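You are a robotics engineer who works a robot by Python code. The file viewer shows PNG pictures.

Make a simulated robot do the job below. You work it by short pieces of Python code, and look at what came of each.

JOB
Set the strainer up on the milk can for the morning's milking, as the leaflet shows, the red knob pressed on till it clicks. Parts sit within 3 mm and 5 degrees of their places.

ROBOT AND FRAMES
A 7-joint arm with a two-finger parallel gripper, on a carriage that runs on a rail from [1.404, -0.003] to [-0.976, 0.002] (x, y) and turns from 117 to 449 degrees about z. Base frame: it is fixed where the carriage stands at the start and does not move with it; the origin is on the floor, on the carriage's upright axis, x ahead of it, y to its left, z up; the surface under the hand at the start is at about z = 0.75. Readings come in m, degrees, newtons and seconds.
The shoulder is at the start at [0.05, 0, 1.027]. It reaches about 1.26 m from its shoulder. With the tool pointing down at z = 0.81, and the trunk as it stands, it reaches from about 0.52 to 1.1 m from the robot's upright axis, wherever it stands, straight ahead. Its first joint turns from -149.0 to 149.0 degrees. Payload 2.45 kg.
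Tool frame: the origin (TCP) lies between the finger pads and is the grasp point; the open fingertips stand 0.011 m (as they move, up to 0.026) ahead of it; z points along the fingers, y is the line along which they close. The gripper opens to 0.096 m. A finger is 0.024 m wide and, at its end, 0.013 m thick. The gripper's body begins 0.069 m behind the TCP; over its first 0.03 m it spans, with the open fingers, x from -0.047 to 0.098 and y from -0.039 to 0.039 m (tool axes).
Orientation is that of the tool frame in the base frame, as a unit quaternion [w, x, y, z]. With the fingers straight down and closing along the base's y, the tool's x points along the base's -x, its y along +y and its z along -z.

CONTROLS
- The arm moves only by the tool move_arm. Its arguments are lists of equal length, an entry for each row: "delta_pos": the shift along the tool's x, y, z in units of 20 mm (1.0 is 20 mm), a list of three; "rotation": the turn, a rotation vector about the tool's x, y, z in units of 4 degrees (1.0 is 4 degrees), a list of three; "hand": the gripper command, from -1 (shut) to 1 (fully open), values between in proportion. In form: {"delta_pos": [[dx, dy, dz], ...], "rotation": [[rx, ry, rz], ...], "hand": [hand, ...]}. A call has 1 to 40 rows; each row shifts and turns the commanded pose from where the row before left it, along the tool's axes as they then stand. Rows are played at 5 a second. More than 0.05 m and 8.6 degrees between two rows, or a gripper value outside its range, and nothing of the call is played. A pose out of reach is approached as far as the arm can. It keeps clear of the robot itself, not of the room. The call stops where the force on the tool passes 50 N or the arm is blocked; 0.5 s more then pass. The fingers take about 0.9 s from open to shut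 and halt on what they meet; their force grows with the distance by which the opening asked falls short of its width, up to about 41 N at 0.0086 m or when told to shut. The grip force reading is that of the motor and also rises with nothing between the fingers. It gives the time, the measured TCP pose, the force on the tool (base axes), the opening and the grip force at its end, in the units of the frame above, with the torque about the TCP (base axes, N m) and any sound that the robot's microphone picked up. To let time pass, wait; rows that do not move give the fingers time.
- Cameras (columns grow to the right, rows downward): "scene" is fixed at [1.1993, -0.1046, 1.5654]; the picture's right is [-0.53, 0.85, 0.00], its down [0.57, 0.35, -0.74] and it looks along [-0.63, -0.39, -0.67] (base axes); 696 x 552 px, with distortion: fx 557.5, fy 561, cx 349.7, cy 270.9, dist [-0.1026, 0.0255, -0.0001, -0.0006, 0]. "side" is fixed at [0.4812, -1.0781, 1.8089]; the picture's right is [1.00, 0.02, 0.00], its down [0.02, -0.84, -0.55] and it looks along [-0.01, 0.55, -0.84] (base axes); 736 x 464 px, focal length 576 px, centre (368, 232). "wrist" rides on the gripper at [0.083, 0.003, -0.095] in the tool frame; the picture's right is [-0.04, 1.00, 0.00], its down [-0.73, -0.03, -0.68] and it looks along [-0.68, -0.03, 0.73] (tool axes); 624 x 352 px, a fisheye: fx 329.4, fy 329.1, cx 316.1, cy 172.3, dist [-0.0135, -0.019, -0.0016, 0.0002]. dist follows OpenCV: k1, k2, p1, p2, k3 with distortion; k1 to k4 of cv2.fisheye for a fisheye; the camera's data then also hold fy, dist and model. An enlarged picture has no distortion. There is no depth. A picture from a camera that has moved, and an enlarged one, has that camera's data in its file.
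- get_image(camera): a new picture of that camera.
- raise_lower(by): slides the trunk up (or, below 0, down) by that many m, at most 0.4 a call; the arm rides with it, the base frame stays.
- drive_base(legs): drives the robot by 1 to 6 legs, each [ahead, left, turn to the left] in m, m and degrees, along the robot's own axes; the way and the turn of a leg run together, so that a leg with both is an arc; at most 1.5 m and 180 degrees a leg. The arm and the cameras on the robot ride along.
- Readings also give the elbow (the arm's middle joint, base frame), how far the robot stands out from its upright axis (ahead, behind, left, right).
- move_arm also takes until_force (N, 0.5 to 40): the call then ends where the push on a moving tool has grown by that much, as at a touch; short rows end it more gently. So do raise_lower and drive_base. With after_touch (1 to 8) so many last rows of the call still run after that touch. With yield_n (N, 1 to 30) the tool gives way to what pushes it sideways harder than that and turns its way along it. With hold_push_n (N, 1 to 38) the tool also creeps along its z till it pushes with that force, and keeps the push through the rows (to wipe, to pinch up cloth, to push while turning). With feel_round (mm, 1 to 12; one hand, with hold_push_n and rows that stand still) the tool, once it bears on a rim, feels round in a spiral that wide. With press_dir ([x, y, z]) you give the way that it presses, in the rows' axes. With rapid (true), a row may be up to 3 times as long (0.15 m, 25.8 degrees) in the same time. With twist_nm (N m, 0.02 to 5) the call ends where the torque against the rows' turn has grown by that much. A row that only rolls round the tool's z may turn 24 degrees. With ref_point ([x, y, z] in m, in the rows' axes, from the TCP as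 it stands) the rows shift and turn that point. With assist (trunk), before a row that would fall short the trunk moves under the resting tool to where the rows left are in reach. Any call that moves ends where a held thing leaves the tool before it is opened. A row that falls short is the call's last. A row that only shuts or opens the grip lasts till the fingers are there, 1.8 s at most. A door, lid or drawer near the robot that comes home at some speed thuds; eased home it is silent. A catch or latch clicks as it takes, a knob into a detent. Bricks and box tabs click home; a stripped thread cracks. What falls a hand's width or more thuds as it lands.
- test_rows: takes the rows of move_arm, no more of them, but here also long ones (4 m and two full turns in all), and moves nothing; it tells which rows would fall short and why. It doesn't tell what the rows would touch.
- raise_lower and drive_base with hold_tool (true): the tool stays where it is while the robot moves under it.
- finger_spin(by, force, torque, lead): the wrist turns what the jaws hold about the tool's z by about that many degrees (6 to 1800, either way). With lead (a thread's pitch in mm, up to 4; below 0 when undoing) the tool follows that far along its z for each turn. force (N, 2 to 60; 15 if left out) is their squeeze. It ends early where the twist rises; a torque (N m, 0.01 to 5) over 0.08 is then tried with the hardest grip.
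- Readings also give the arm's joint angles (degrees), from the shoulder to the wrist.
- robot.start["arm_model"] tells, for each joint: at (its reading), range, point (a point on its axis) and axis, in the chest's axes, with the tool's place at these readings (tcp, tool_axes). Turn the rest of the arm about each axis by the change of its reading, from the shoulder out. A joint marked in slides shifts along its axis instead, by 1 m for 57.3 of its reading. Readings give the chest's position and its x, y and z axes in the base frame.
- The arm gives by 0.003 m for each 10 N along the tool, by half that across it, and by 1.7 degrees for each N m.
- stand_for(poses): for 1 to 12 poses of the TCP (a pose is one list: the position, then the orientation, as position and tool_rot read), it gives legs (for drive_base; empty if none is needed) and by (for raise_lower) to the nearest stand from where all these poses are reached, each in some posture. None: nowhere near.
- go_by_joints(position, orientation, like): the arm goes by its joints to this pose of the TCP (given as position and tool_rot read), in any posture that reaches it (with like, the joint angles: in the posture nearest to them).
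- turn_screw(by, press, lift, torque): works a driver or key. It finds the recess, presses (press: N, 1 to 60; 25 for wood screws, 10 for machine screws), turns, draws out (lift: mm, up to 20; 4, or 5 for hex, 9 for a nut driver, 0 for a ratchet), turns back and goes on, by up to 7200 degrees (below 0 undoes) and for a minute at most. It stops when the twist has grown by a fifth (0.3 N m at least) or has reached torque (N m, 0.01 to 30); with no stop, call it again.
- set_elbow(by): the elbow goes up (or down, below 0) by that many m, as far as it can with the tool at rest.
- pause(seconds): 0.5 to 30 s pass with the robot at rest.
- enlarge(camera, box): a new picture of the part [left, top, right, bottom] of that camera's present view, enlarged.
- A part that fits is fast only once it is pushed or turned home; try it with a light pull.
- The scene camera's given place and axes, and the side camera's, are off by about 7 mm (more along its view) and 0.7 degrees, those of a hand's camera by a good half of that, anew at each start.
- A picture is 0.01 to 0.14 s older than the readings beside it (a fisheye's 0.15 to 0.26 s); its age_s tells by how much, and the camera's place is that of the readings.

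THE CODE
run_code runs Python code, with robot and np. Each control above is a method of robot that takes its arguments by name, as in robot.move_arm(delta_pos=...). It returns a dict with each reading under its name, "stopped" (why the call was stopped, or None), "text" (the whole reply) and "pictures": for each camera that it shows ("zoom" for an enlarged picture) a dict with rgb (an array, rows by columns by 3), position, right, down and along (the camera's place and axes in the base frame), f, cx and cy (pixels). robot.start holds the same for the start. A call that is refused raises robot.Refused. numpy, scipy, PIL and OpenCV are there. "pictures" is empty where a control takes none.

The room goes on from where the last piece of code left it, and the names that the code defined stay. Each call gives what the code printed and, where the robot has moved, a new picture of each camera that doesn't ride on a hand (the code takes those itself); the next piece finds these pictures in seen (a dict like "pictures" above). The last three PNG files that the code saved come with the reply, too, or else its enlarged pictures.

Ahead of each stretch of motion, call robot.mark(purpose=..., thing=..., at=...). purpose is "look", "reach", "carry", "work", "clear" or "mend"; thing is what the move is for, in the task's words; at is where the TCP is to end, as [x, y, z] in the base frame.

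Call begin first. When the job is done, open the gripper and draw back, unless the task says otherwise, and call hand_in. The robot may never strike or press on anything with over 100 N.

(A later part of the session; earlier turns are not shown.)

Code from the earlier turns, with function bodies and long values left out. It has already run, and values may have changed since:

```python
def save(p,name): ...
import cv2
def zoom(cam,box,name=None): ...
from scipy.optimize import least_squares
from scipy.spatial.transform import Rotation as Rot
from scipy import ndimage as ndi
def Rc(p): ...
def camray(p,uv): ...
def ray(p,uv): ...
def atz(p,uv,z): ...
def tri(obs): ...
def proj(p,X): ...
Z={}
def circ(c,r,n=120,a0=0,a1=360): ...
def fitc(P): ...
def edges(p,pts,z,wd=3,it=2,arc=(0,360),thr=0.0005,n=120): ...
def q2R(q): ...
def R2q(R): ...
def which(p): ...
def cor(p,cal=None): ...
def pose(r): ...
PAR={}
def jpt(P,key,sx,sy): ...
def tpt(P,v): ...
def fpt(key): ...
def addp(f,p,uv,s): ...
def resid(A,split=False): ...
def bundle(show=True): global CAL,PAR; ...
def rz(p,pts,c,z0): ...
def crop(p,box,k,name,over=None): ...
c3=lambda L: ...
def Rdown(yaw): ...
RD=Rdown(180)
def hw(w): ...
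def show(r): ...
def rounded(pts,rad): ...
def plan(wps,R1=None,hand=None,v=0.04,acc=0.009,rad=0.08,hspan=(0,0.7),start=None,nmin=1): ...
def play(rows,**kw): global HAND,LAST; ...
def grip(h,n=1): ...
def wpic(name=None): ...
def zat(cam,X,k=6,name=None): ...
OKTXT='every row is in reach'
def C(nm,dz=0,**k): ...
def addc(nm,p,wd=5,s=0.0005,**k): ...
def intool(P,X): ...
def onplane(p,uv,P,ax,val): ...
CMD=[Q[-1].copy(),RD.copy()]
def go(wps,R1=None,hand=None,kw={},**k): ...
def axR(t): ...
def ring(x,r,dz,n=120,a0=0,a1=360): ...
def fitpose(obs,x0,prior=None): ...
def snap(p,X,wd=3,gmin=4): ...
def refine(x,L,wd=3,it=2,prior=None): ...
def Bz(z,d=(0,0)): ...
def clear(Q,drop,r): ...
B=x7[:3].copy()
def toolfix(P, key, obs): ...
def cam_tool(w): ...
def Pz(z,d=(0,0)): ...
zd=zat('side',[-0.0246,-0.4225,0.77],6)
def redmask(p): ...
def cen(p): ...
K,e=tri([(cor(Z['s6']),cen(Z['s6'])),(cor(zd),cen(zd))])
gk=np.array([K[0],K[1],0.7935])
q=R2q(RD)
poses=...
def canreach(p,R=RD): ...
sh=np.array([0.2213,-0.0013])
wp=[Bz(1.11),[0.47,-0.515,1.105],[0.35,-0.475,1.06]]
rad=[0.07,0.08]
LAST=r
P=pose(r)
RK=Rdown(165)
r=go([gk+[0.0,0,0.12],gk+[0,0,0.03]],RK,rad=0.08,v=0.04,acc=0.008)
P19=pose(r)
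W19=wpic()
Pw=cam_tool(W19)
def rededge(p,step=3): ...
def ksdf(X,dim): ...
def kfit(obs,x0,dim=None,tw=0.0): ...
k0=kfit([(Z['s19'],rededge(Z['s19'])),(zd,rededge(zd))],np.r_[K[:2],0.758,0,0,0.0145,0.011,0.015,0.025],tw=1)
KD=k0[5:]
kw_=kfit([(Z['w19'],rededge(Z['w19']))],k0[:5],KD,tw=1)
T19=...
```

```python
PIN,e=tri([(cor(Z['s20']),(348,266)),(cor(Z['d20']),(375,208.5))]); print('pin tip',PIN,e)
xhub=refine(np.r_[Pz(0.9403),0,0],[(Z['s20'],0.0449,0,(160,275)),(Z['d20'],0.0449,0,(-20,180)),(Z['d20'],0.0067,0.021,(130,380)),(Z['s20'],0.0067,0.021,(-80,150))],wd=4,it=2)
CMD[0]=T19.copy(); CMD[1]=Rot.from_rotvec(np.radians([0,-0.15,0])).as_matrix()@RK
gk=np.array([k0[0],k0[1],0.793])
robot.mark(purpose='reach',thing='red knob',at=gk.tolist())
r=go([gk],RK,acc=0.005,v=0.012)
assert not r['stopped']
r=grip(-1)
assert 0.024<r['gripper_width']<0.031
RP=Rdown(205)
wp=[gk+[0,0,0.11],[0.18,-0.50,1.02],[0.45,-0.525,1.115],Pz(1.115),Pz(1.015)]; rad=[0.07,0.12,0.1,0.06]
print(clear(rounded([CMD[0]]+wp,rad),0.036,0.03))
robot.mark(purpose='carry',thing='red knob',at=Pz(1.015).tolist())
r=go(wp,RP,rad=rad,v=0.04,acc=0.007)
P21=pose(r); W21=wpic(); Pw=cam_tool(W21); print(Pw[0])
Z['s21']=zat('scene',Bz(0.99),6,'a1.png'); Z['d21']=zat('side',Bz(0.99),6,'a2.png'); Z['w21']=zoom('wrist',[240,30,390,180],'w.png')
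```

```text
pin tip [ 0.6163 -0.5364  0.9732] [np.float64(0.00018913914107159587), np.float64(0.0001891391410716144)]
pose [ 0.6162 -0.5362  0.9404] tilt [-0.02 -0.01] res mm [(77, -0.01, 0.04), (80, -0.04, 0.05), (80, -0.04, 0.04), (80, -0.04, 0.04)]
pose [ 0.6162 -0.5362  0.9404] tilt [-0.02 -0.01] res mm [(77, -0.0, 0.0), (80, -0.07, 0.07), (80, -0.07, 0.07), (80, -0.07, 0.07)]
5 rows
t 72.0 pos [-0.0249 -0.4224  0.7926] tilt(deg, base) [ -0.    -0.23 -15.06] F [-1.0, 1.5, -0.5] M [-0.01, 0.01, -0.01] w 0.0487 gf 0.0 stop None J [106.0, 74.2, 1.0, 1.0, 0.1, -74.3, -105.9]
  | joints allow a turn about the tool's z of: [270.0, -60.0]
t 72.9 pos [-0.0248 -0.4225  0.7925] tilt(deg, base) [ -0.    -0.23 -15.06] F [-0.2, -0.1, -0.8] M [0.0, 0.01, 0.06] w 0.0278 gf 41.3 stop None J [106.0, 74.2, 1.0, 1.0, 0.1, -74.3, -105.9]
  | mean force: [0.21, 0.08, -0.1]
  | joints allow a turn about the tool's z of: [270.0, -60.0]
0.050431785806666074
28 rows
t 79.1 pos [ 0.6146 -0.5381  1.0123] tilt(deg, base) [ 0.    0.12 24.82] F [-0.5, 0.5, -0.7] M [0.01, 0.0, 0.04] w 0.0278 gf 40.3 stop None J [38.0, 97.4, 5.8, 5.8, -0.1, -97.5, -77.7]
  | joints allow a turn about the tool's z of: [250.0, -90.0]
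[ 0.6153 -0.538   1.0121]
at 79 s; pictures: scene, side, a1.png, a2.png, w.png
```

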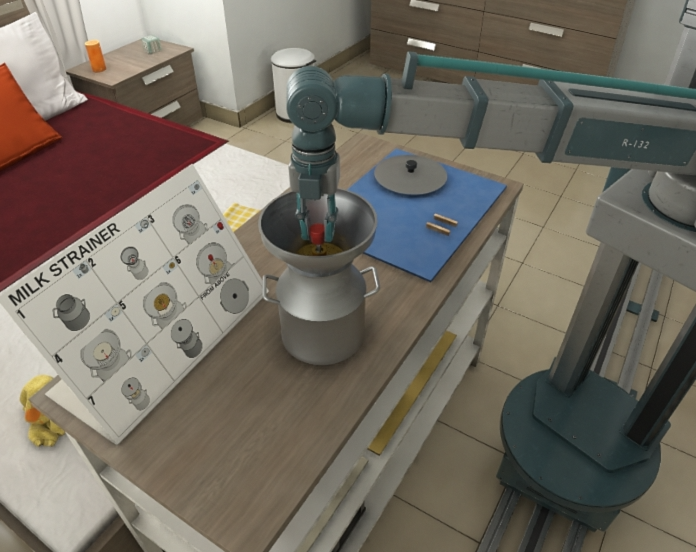

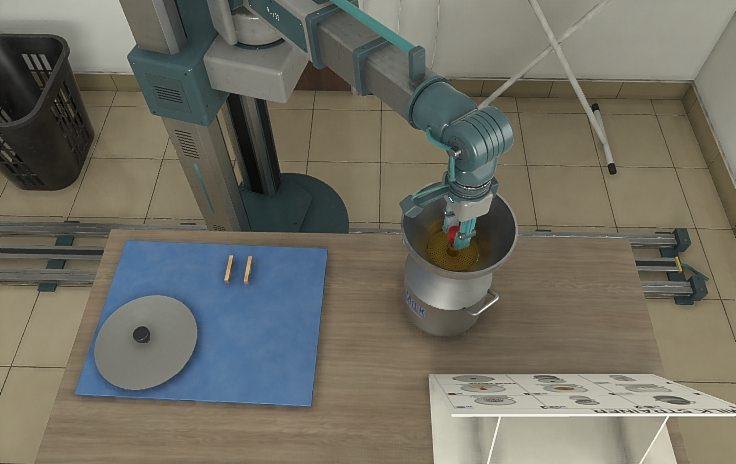

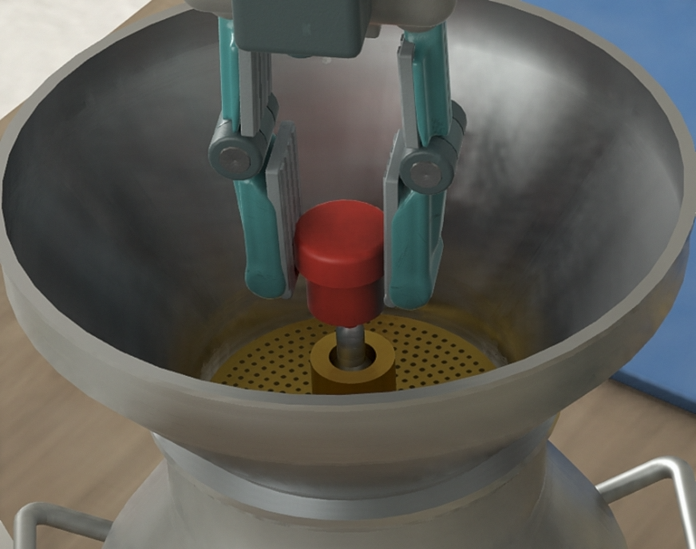

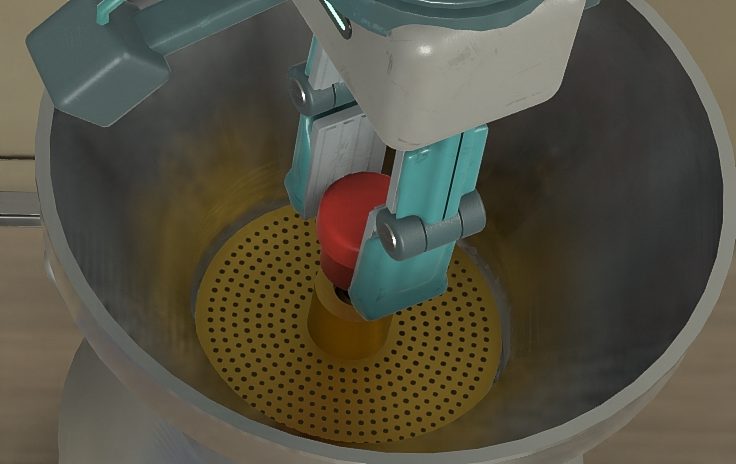

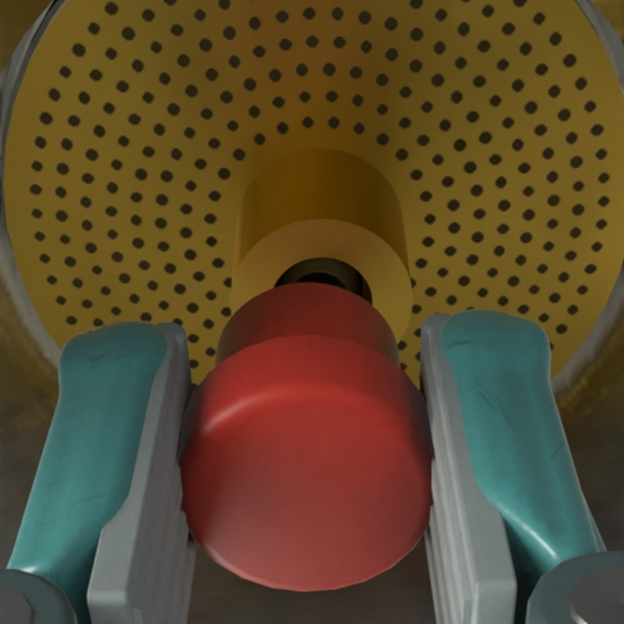

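```python
Z['s21']=zat('scene',Bz(0.99),6); Z['d21']=zat('side',Bz(0.99),6); Z['w21']=zoom('wrist',[240,30,390,180])
def rededge2(p,step=3):
    a=ndi.gaussian_filter(p['rgb'].astype(float),(0.7,0.7,0)); R_,G_,B_=a[...,0],a[...,1],a[...,2]
    m=(R_>1.45*G_)&(R_>25)&((G_-B_)<0.3*(R_-B_)); m=ndi.binary_opening(m,iterations=2)
    lab,n=ndi.label(m); k=np.argmax(np.bincount(lab.ravel())[1:])+1; m=ndi.binary_fill_holes(lab==k)
    c=max(cv2.findContours(m.astype(np.uint8),cv2.RETR_EXTERNAL,cv2.CHAIN_APPROX_NONE)[0],key=len)[:,0].astype(float)
    v=c-c.mean(0); c+=0.4*v/np.linalg.norm(v,axis=1)[:,None]
    return c[::step]
es,ed,ew=[rededge2(Z[k]) for k in ('s21','d21','w21')]
ed=ed[(ed[:,0]<345)|((ed[:,1]<185)&(ed[:,0]<385))]; es=es[es[:,0]<380]
x0=np.r_[P21[0]-[0,0,0.035],0,0]
ka=kfit([(Z['s21'],es),(Z['d21'],ed)],x0,KD,tw=0.02); print('fixed cams: knob - pin',ka[:3]-PIN)
kb=kfit([(Z['w21'],ew)],x0,KD,tw=0.02)
xw=fitpose([(Z['w21'],[(232,290),(322,218),(411,290),(265,238),(380,237)],0.012,0.021),(Z['w21'],[(7,200),(30,65),(40,320),(600,305),(595,45)],0.045,0)],xhub,prior=lambda x:x[3:]*1)
xw=refine(xw,[(Z['w21'],0.012,0.021,(130,280)),(Z['w21'],0.0449,0,(80,150)),(Z['w21'],0.0449,0,(260,330)),(Z['w21'],0.0067,0.021,(150,260))],wd=4,it=2,prior=lambda x:x[3:]*1)
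print('wrist: knob - hub',kb[:3]-xw[:3]-[0,0,0.021])
for k,x,n in (('s21',ka,'a1.png'),('d21',ka,'a2.png')):
    crop(Z[k],(260,150,440,350),4,n,[ring(x,KD[1],0,40),ring(x,KD[0],KD[2],40),ring(x,KD[0],KD[3]-0.001,40)])
```

```text
knob [ 0.6145 -0.5387  0.9784] tilt [-0.06 -0.  ] [] [(97, 0.2), (55, 0.12), (2, 0.01)]
fixed cams: knob - pin [-0.0018 -0.0023  0.0052]
knob [ 0.6143 -0.538   0.9759] tilt [-0.    5.59] [] [(280, 0.21), (2, 0.98)]
pose [ 0.6169 -0.5358  0.9361] tilt [-0. -0.] res mm [(5, 0.11, 0.24), (5, -0.05, 0.22), (2, -0.02, 0.02)]
pose [ 0.616  -0.5362  0.9381] tilt [-0.01 -0.  ] res mm [(76, -0.01, 0.05), (27, -0.08, 0.08), (47, 0.03, 0.04), (80, -0.0, 0.03), (2, -0.07, 0.07)]
pose [ 0.6159 -0.5362  0.9381] tilt [-0.01  0.  ] res mm [(76, -0.01, 0.05), (37, -0.06, 0.06), (57, 0.02, 0.04), (80, -0.01, 0.03), (2, -0.06, 0.08)]
wrist: knob - hub [-0.0016 -0.0019  0.0168]
at 79 s; pictures: a1.png, a2.png
```

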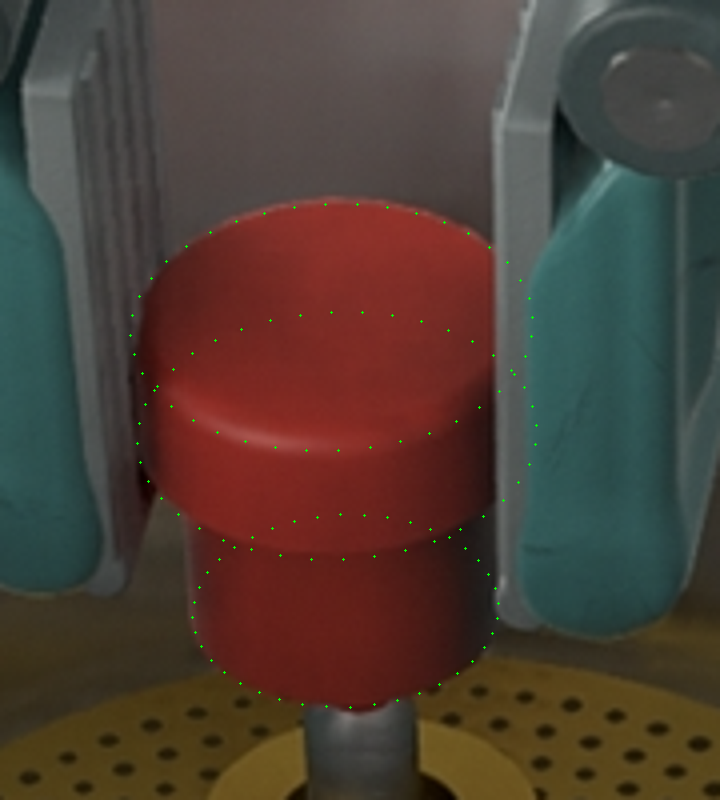

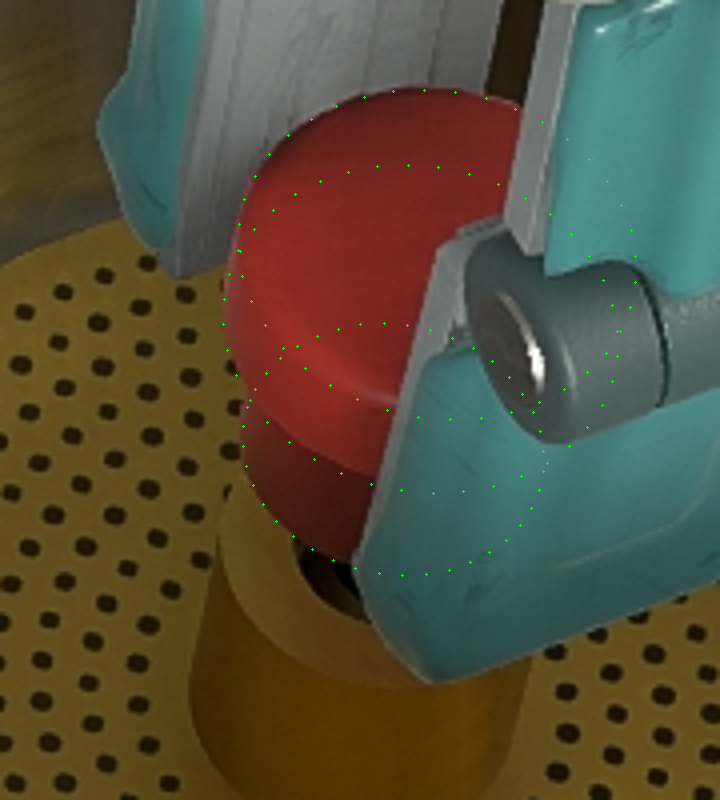

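```python
CMD[0]=np.array([0.6147,-0.5383,1.013]); KOFF=CMD[0][2]-ka[2]
t1=CMD[0]+[0.0017,0.002,-0.003]; t2=t1+[0,0,-0.015]
robot.mark(purpose='carry',thing='red knob',at=t2.tolist())
r=go([t1,t2],RP,v=0.002,acc=0.0015,rad=0.0015,kw=dict(until_force=5))
def knobnow():
    P=pose(LAST); Pw=cam_tool(wpic()); print(Pw[0])
    s=zat('scene',Bz(0.98),6,'a1.png'); d=zat('side',Bz(0.98),6,'a2.png'); w=zoom('wrist',[240,30,390,180],'w.png')
    es,ed=rededge2(s),rededge2(d)
    k=kfit([(s,es),(d,ed)],np.r_[P[0]-[0,0,KOFF],0,0],KD,tw=0.02); print('knob - pin tip',k[:3]-PIN,'over hub',k[2]-0.9614); return k
k=knobnow()
```

```text
11 rows
t 81.6 pos [ 0.6186 -0.5373  0.9964] tilt(deg, base) [ 0.12 -0.   24.82] F [0.0, 0.6, 2.9] M [0.01, -0.02, 0.02] w 0.0278 gf 41.6 stop None J [37.8, 96.0, 5.8, 5.8, 0.0, -96.1, -77.5]
  | joints allow a turn about the tool's z of: [250.0, -90.0]
[ 0.6175 -0.5352  0.997 ]
knob [ 0.6175 -0.5375  0.9625] tilt [-0.13 -2.59] [] [(124, 0.93), (87, 0.59), (2, 0.47)]
knob - pin tip [ 0.0011 -0.0011 -0.0107] over hub 0.0011221306643330875
at 82 s; pictures: scene, side, a1.png, a2.png, w.png
```

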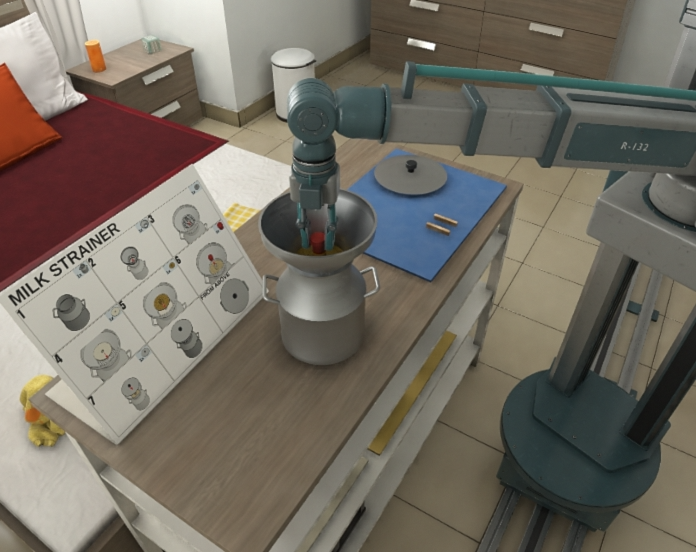

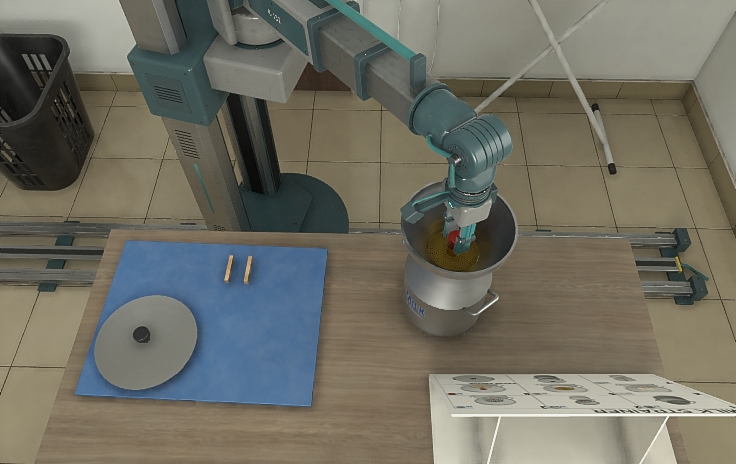

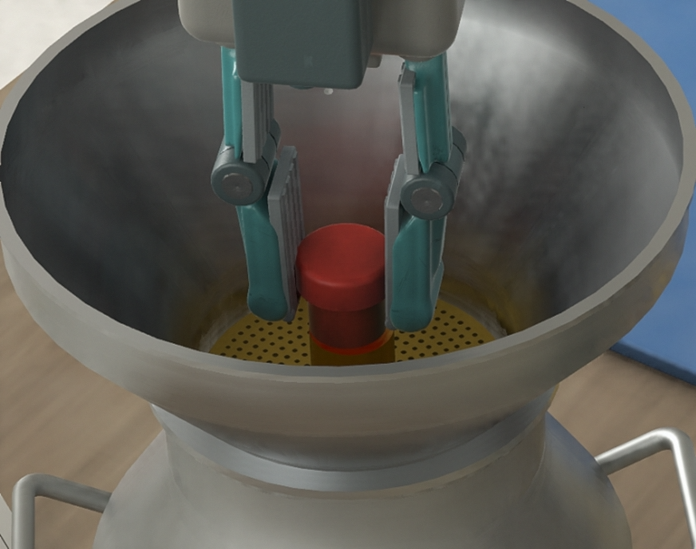

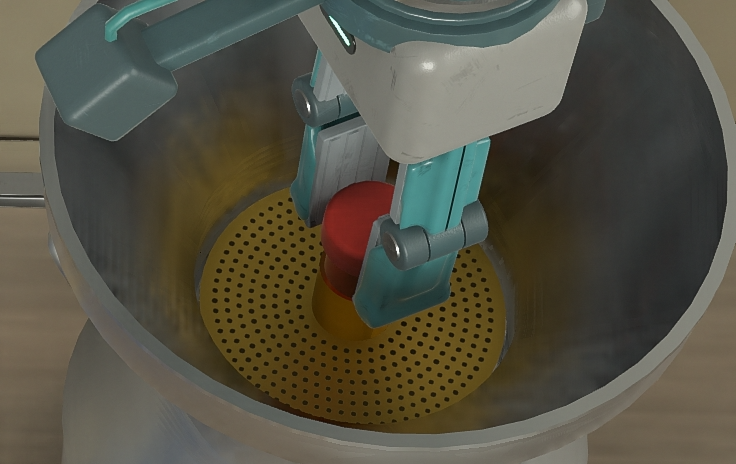

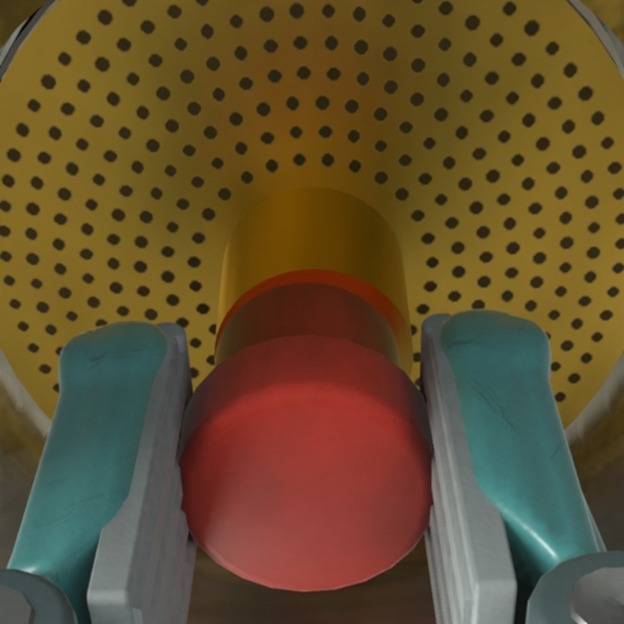

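```python
robot.mark(purpose='work',thing='red knob',at=(CMD[0]+[0,0,-0.001]).tolist())
ZC=CMD[0].copy()
r=go([CMD[0]+[0,0,-0.008]],RP,v=0.001,acc=0.001,kw=dict(until_force=22))
print(r['text'])
k=knobnow()
```

```text
9 rows
t 83.6 pos [ 0.618  -0.5354  0.9962] tilt(deg, base) [-0.12  0.   24.82] F [1.4, -0.6, 22.2] M [0.06, 0.05, -0.01] w 0.0278 gf 41.4 stop None J [37.8, 95.8, 5.8, 5.8, 0.0, -95.8, -77.5]
  | joints allow a turn about the tool's z of: [250.0, -90.0]
  | heard: snap
clock: 83.6
position: [0.618, -0.5354, 0.9962]
tool_rot: [0.0, -0.215, 0.977, -0.001]
contact_force: [1.4, -0.6, 22.2]
moment: [0.06, 0.05, -0.01]
gripper_width: 0.0278
gripper_force: 41.4
joint angles: [37.8, 95.8, 5.8, 5.8, 0.0, -95.8, -77.5]
elbow: [0.5572, -0.4591, 1.2032]
joints allow a turn about the tool's z of: [250.0, -90.0]
trunk travel left (down, up): [-0.65, 0.06]
robot x, y, heading: [0.1756, 0.0007, -14.8]
stands out: [1.426, 1.344, 0.487, 0.477]
chest position: [0.1705, 0.0004, 1.1442]
chest axes: [[0.9662, -0.2577, 0.0011], [0.2577, 0.9662, -0.0008], [-0.0008, 0.001, 1.0]]
heard: snap
[ 0.619  -0.5355  0.9961]
knob [ 0.6181 -0.5347  0.9613] tilt [ 6.55 -5.01] [] [(125, 0.74), (91, 0.45), (2, 2.02)]
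knob - pin tip [ 0.0017  0.0017 -0.0119] over hub -0.00011163718949702695
at 84 s; pictures: scene, side, a1.png, a2.png, w.png
```

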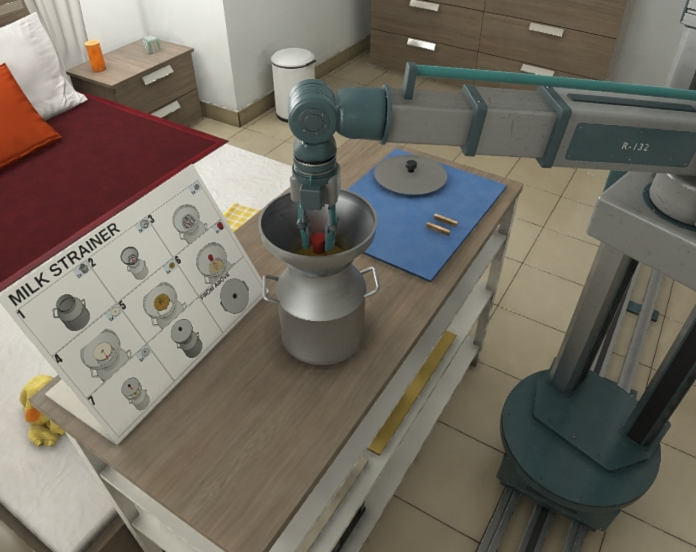

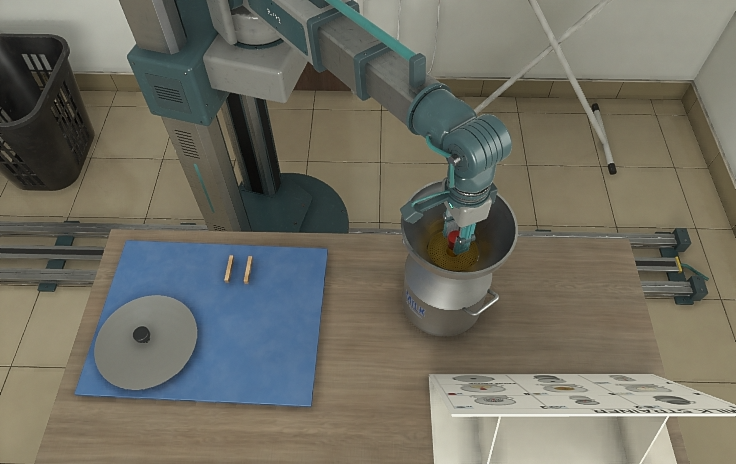

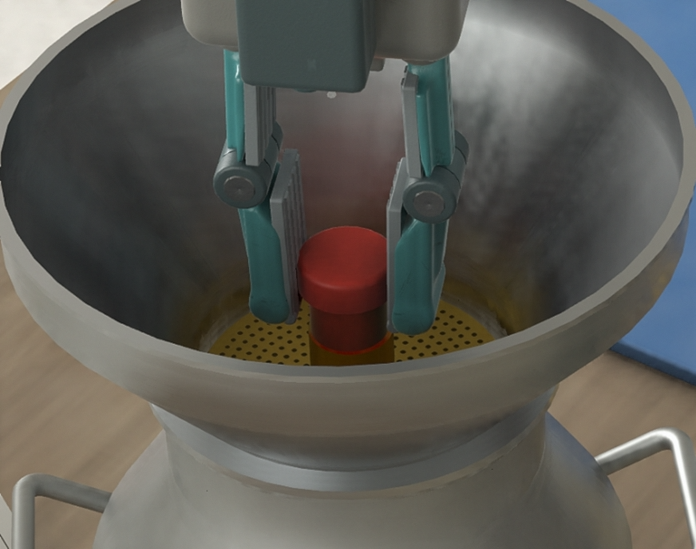

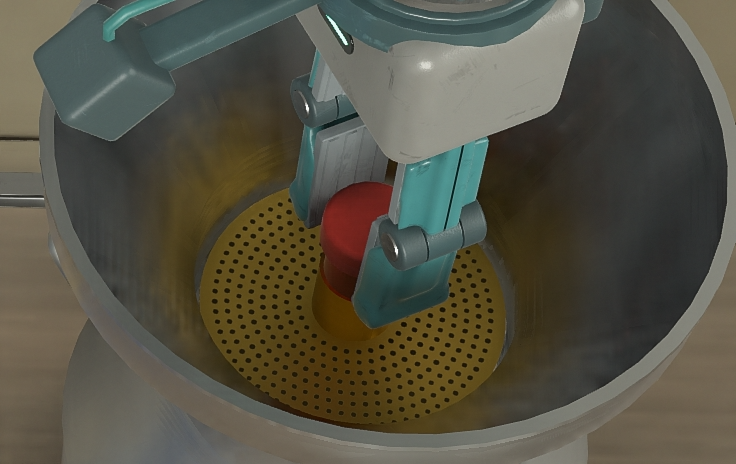

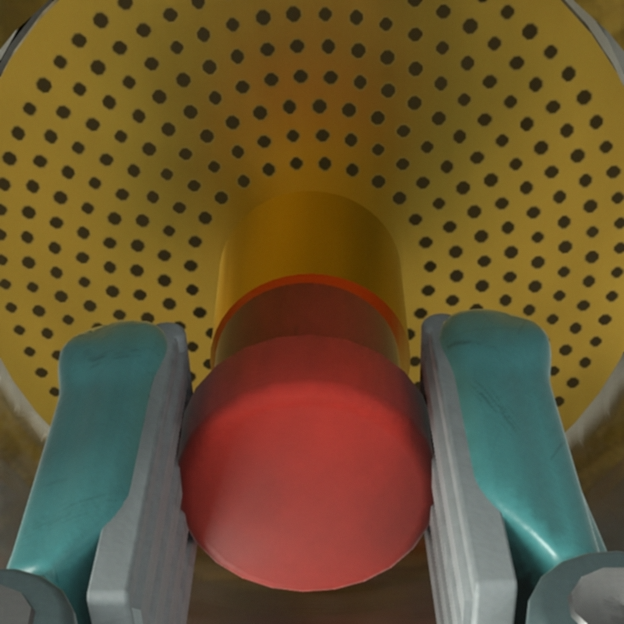

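```python
wa=zoom('wrist',[240,30,390,180])
robot.mark(purpose='work',thing='red knob',at=(CMD[0]+[0,0,0.0105]).tolist())
r=go([CMD[0]+[0,0,0.0105]],RP,v=0.002,acc=0.002)
d=zat('side',Bz(0.98),6,'a2.png'); s=zat('scene',Bz(0.98),6,'a1.png'); wb=zoom('wrist',[240,30,390,180],'w.png')
x=refine(np.r_[Pz(0.9425),0,0],[(s,0.0449,0,(160,185)),(s,0.0449,0,(250,275)),(d,0.0449,0,(110,180)),(d,0.0449,0,(-20,25))],wd=8,it=3,prior=lambda x:x[3:]*0.3)
x=refine(np.r_[B,0,0],[(s,0.0916,0,(-40,110)),(d,0.0916,0,(150,400))],wd=5,it=2)
```

```text
6 rows
t 85.2 pos [ 0.618  -0.5356  0.9967] tilt(deg, base) [ 0.    0.   24.71] F [-1.1, -0.3, -1.8] M [-0.01, 0.0, -0.02] w 0.0278 gf 40.6 stop None J [37.8, 96.0, 5.7, 5.7, -0.1, -96.1, -77.5]
  | joints allow a turn about the tool's z of: [250.0, -90.0]
pose [ 0.6163 -0.5365  0.9406] tilt [0.01 0.41] res mm [(71, -0.02, 0.06), (66, -0.1, 0.15), (80, -0.06, 0.08), (80, -0.03, 0.06), (2, 1.08, 1.08)]
pose [ 0.6163 -0.5365  0.9406] tilt [0.04 0.31] res mm [(68, 0.07, 0.07), (63, -0.03, 0.07), (80, -0.08, 0.08), (80, -0.02, 0.08), (2, 0.9, 0.9)]
pose [ 0.6163 -0.5365  0.9406] tilt [0.04 0.3 ] res mm [(65, 0.01, 0.1), (60, -0.08, 0.09), (80, -0.07, 0.08), (80, -0.0, 0.08), (2, 0.89, 0.89)]
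pose [ 0.6161 -0.5362  1.0254] tilt [-0.03  0.06] res mm [(80, 0.01, 0.06), (71, -0.02, 0.06)]
pose [ 0.6161 -0.5362  1.0254] tilt [-0.02  0.07] res mm [(80, 0.01, 0.07), (72, 0.01, 0.07)]
at 85 s; pictures: scene, side, a2.png, a1.png, w.png
```

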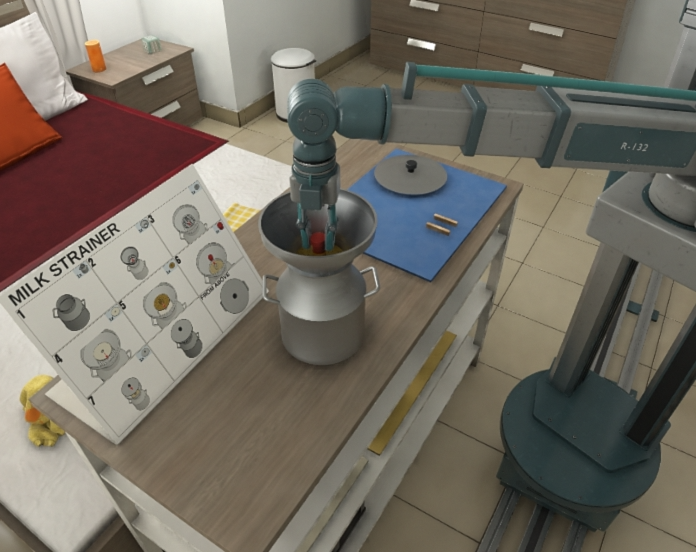

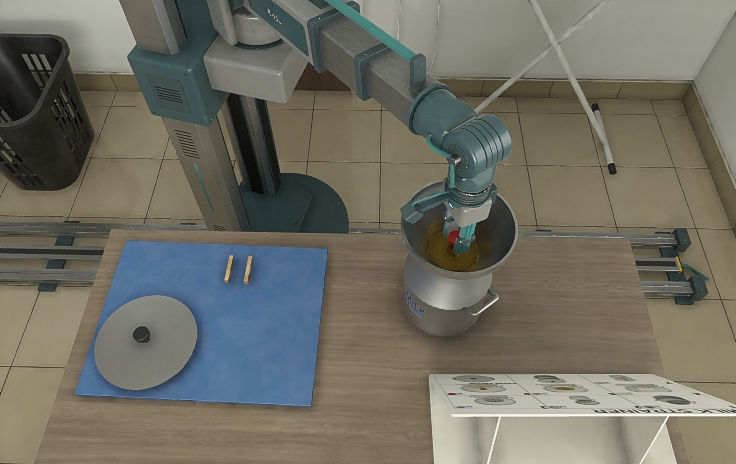

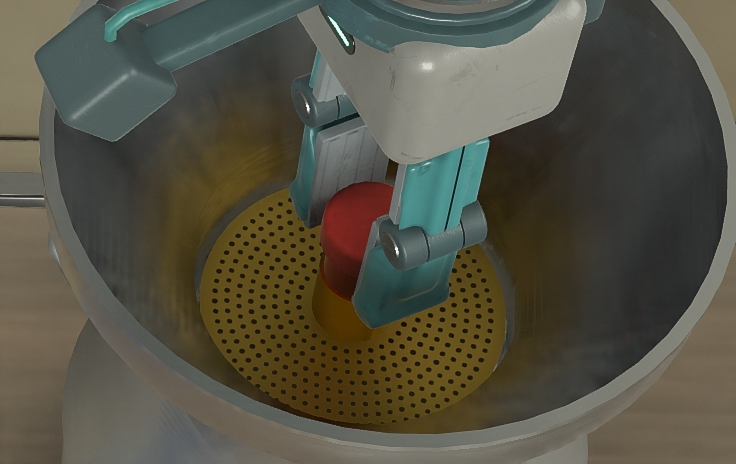

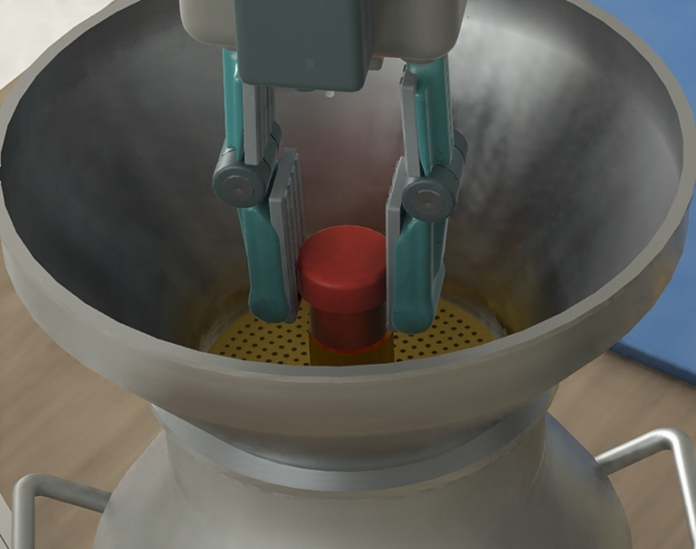

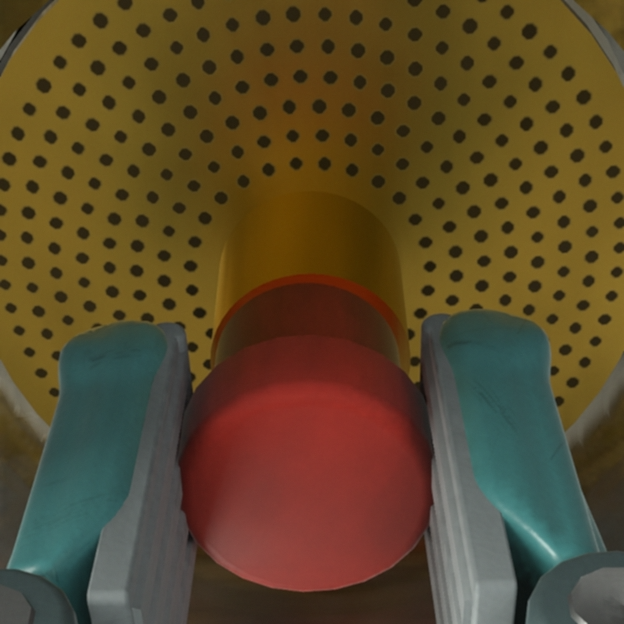

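```python
r=robot.pause(seconds=1.0); show(r); LAST=r
g=lambda p:cv2.cvtColor(p['rgb'][10:180,150:480],cv2.COLOR_RGB2GRAY).astype(np.float32)
wc=zoom('wrist',[240,30,390,180])
print('brass shift in the wrist view, px',cv2.phaseCorrelate(g(wa),g(wc)))
d=zat('side',Bz(0.98),6); s=zat('scene',Bz(0.98),6)
x=refine(np.r_[Pz(0.941),0,0],[(s,0.0449,0,(160,185)),(s,0.0449,0,(250,275)),(d,0.0449,0,(110,180)),(d,0.0449,0,(-20,25))],wd=6,it=2,prior=lambda x:x[3:]*0.3)
cl=PAR['c_lid']; print(cl)
sl=zat('scene',cl,6,'a1.png')
```

```text
t 86.2 pos [ 0.6186 -0.5355  0.9968] tilt(deg, base) [ 0.    0.   24.71] F [0.7, 0.1, -1.2] M [-0.01, 0.01, -0.02] w 0.0278 gf 40.8 stop None J [37.8, 96.0, 5.7, 5.7, -0.1, -96.1, -77.5]
  | mean force: [-0.13, -0.05, -1.11]
brass shift in the wrist view, px ((-0.10440681722261047, 0.06873545151863425), 0.9962032671327944)
pose [ 0.6162 -0.5364  0.941 ] tilt [0.04 0.14] res mm [(72, 0.07, 0.07), (61, -0.06, 0.1), (80, -0.08, 0.1), (80, -0.03, 0.04), (2, 0.46, 0.46)]
pose [ 0.6162 -0.5364  0.941 ] tilt [0.02 0.15] res mm [(73, -0.01, 0.08), (64, -0.12, 0.12), (80, -0.07, 0.08), (80, -0.0, 0.07), (2, 0.45, 0.45)]
[ 0.041  -0.6418  0.7676]
at 86 s; pictures: scene, side, a1.png
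```

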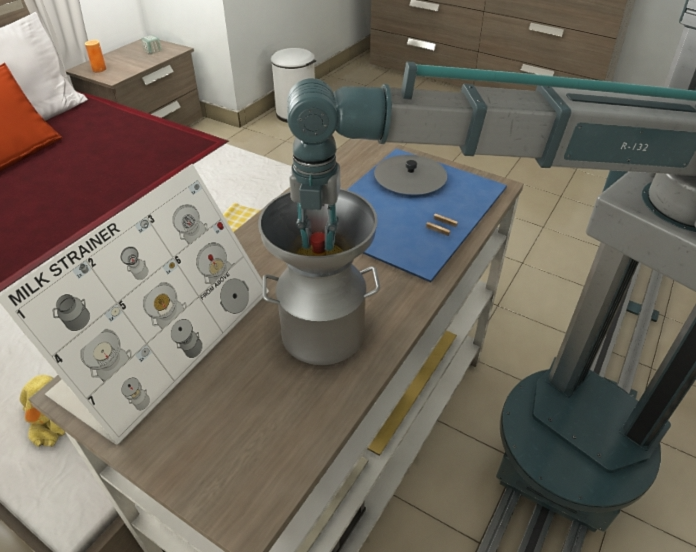

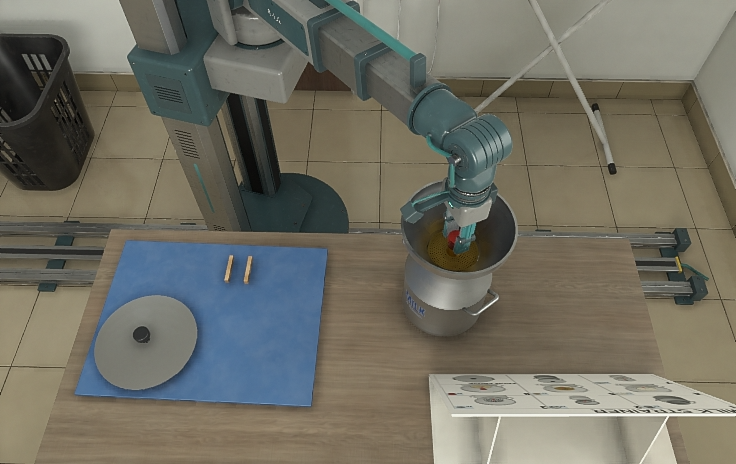

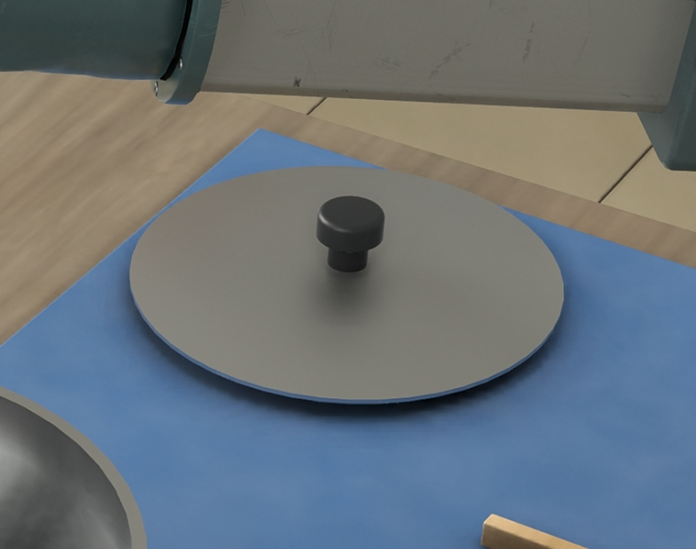

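```python
robot.mark(purpose='clear',thing='red knob',at=(CMD[0]+[0,0,-0.0018]).tolist())
r=play(dict(delta_pos=[[0,0,0.06],[0,0,0.03],[0,0,0]],rotation=[[0,0,0]]*3,hand=[-1,-1,hw(0.05)]))
Pw=cam_tool(wpic()); print(Pw[0])
CMD[0]=np.array([0.6170,-0.5360,0.9955]); CMD[1]=Rdown(204.8)
gl=np.array([cl[0],cl[1],0.809])
robot.mark(purpose='reach',thing='lid',at=gl.tolist())
wp=[Bz(1.105),[0.46,-0.565,1.105],gl+[0.03,0.005,0.14],gl+[0,0,0.03],gl]; rad=[0.06,0.1,0.08,0.015]
print(clear(rounded([CMD[0]]+wp,rad),0.026,0.04))
r=go(wp,RP,rad=rad,v=0.042,acc=0.007)
P22=pose(r); W22=wpic(); Pw=cam_tool(W22); print(Pw[0])
Z['s22']=zat('scene',Bz(0.97),6,'a1.png'); Z['d22']=zat('side',Bz(0.96),6,'a2.png'); Z['w22']=zoom('wrist',[220,30,410,200],'w.png')
```

```text
t 87.2 pos [ 0.6183 -0.5348  0.9963] tilt(deg, base) [ 0.    0.   24.71] F [-0.4, 0.5, -0.3] M [0.01, -0.01, -0.03] w 0.0505 gf 0.0 stop None J [37.8, 95.9, 5.7, 5.7, -0.1, -96.0, -77.5]
  | joints allow a turn about the tool's z of: [250.0, -90.0]
[ 0.6191 -0.5353  0.9955]
0.04733480710890303
25 rows
t 92.9 pos [ 0.0422 -0.6426  0.8089] tilt(deg, base) [ 0.12  0.12 25.07] F [-0.8, -0.7, 0.1] M [-0.01, 0.0, -0.02] w 0.0505 gf 0.0 stop None J [90.8, 79.7, 5.9, 5.9, -0.2, -79.8, -130.9]
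  | joints allow a turn about the tool's z of: [300.0, -40.0]
[ 0.0432 -0.6429  0.8094]
at 93 s; pictures: scene, side, a1.png, a2.png, w.png
```

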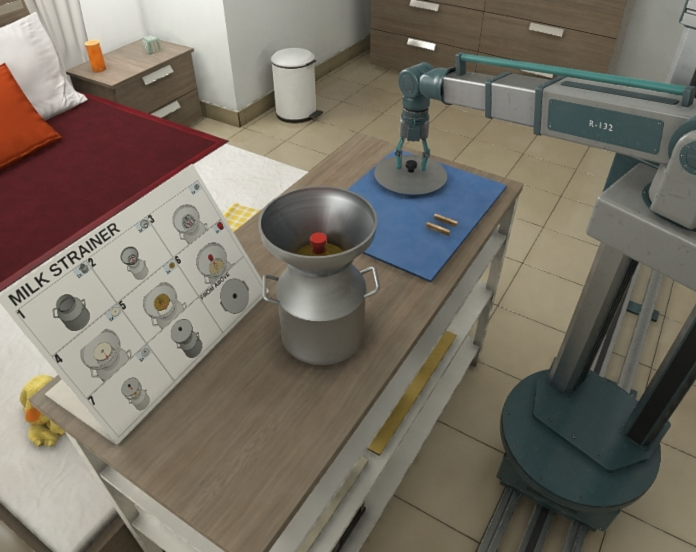

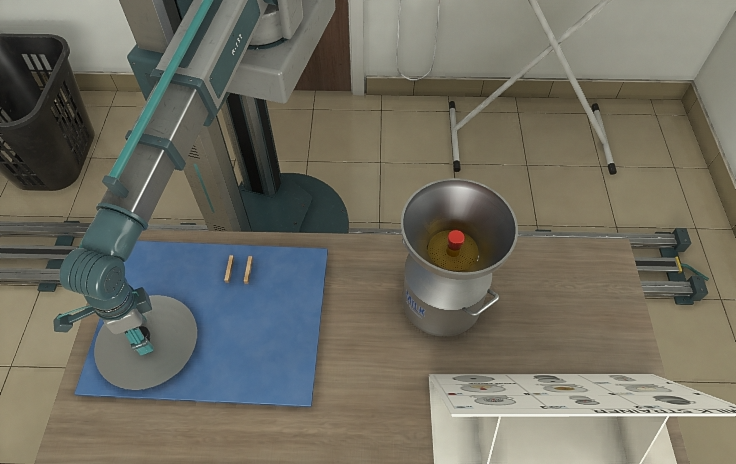

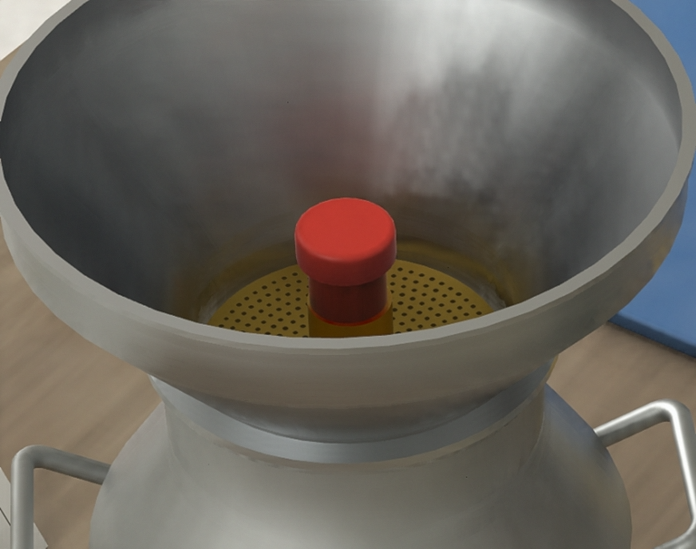

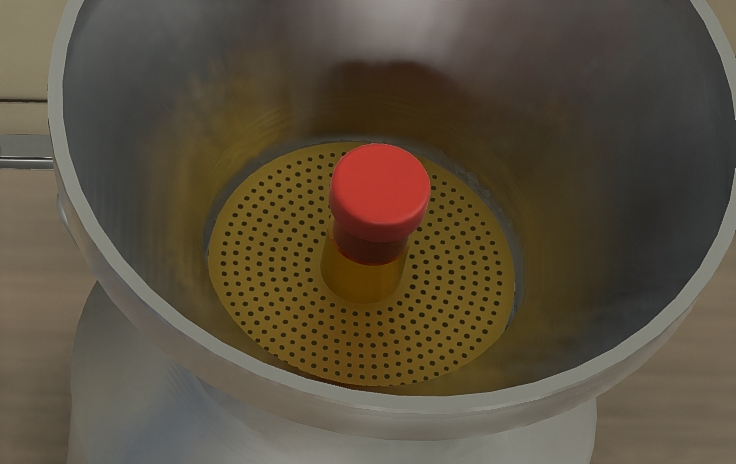

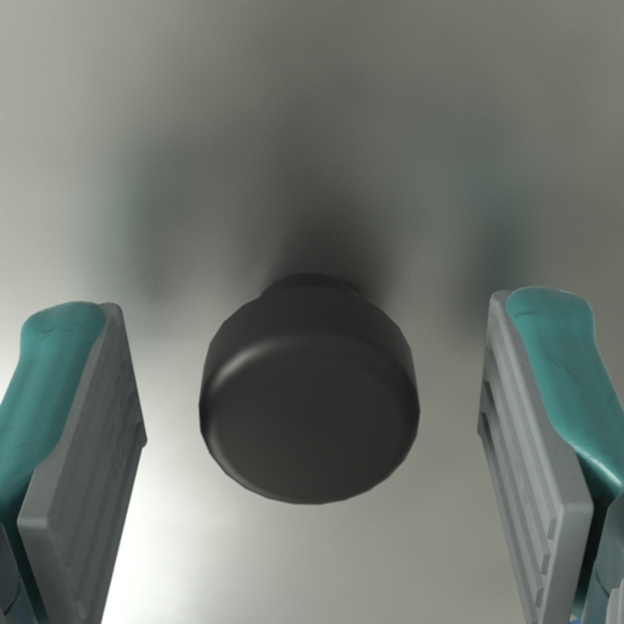

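```python
x=refine(np.r_[Pz(0.9403),0,0],[(Z['s22'],0.0449,0,(160,190)),(Z['s22'],0.0449,0,(245,275)),(Z['d22'],0.0449,0,(-20,50)),(Z['d22'],0.0449,0,(105,180))],wd=4,it=2)
assert abs(x[2]-0.9404)<0.001
xB=refine(np.r_[B,0,0],[(Z['s22'],0.0916,0,(-40,110)),(Z['d22'],0.0916,0,(150,400))],wd=5,it=2)
r=grip(-1)
assert 0.026<r['gripper_width']<0.033
CMD[0]=np.array([0.0420,-0.6426,0.809])
wp=[CMD[0]+[0,0,0.10],[0.22,-0.61,1.07],[0.40,-0.575,1.135],Bz(1.135,(0.0008,0)),Bz(1.086,(0.0008,0))]; rad=[0.07,0.1,0.1,0.04]
print(clear(rounded([CMD[0]]+wp,rad)[:-25],0.052,0.097))
robot.mark(purpose='carry',thing='lid',at=Bz(1.069).tolist())
r=go(wp,RP,rad=rad,v=0.036,acc=0.007)
P23=pose(r); W23=wpic('w.png'); Pw=cam_tool(W23); print(Pw[0])
Z['s23']=zat('scene',Bz(1.04),4.2,'a1.png'); Z['d23']=zat('side',Bz(1.04),3.8,'a2.png')
x23=refine(np.r_[P23[0]-[0.0008,0,0.0414],0,0],[(Z['s23'],0.0972,0,(110,190)),(Z['s23'],0.0972,0,(250,320)),(Z['d23'],0.0972,0,(120,200)),(Z['d23'],0.0972,0,(-40,40))],wd=6,it=3)
print(x23[:3]-xB[:3])
```

```text
pose [ 0.6163 -0.5364  0.9403] tilt [0.03 0.16] res mm [(80, 0.03, 0.04), (80, -0.01, 0.06), (80, -0.01, 0.04), (80, -0.0, 0.05)]
pose [ 0.6163 -0.5364  0.9403] tilt [0.02 0.15] res mm [(80, 0.0, 0.0), (80, 0.0, 0.0), (80, -0.01, 0.07), (80, -0.0, 0.0)]
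pose [ 0.6162 -0.5361  1.0254] tilt [0. 0.] res mm [(79, 0.02, 0.05), (65, -0.04, 0.06)]
pose [ 0.6162 -0.5361  1.0254] tilt [-0.02  0.  ] res mm [(79, 0.0, 0.07), (65, -0.01, 0.07)]
t 93.9 pos [ 0.042  -0.6427  0.8091] tilt(deg, base) [ 0.23  0.12 25.18] F [-0.2, -0.3, 0.0] M [-0.03, 0.02, 0.0] w 0.0295 gf 40.7 stop None J [90.9, 79.7, 5.9, 5.9, -0.2, -79.8, -131.0]
  | mean force: [-0.01, 0.02, 0.13]
  | joints allow a turn about the tool's z of: [300.0, -40.0]
0.05108546435494343
27 rows
t 99.7 pos [ 0.6162 -0.5377  1.0854] tilt(deg, base) [ 0.23  0.12 25.18] F [-0.6, -0.4, -1.1] M [0.01, 0.01, -0.02] w 0.0294 gf 41.0 stop None J [37.9, 103.4, 6.2, 6.2, 0.0, -103.6, -78.0]
  | joints allow a turn about the tool's z of: [250.0, -90.0]
[ 0.6169 -0.5343  1.0851]
pose [ 0.6156 -0.5366  1.0429] tilt [-0.26  0.28] res mm [(80, -0.02, 0.15), (80, -0.09, 0.11), (62, -0.45, 0.47), (80, -0.23, 0.34)]
pose [ 0.6156 -0.5367  1.0429] tilt [-0.26  0.29] res mm [(80, -0.01, 0.15), (80, -0.01, 0.12), (63, -0.42, 0.51), (80, -0.27, 0.33)]
pose [ 0.6156 -0.5366  1.0429] tilt [-0.29  0.29] res mm [(80, -0.0, 0.16), (80, -0.02, 0.1), (63, -0.44, 0.53), (80, -0.26, 0.33)]
[-0.0006 -0.0005  0.0175]
at 100 s; pictures: scene, side, w.png, a1.png, a2.png
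```

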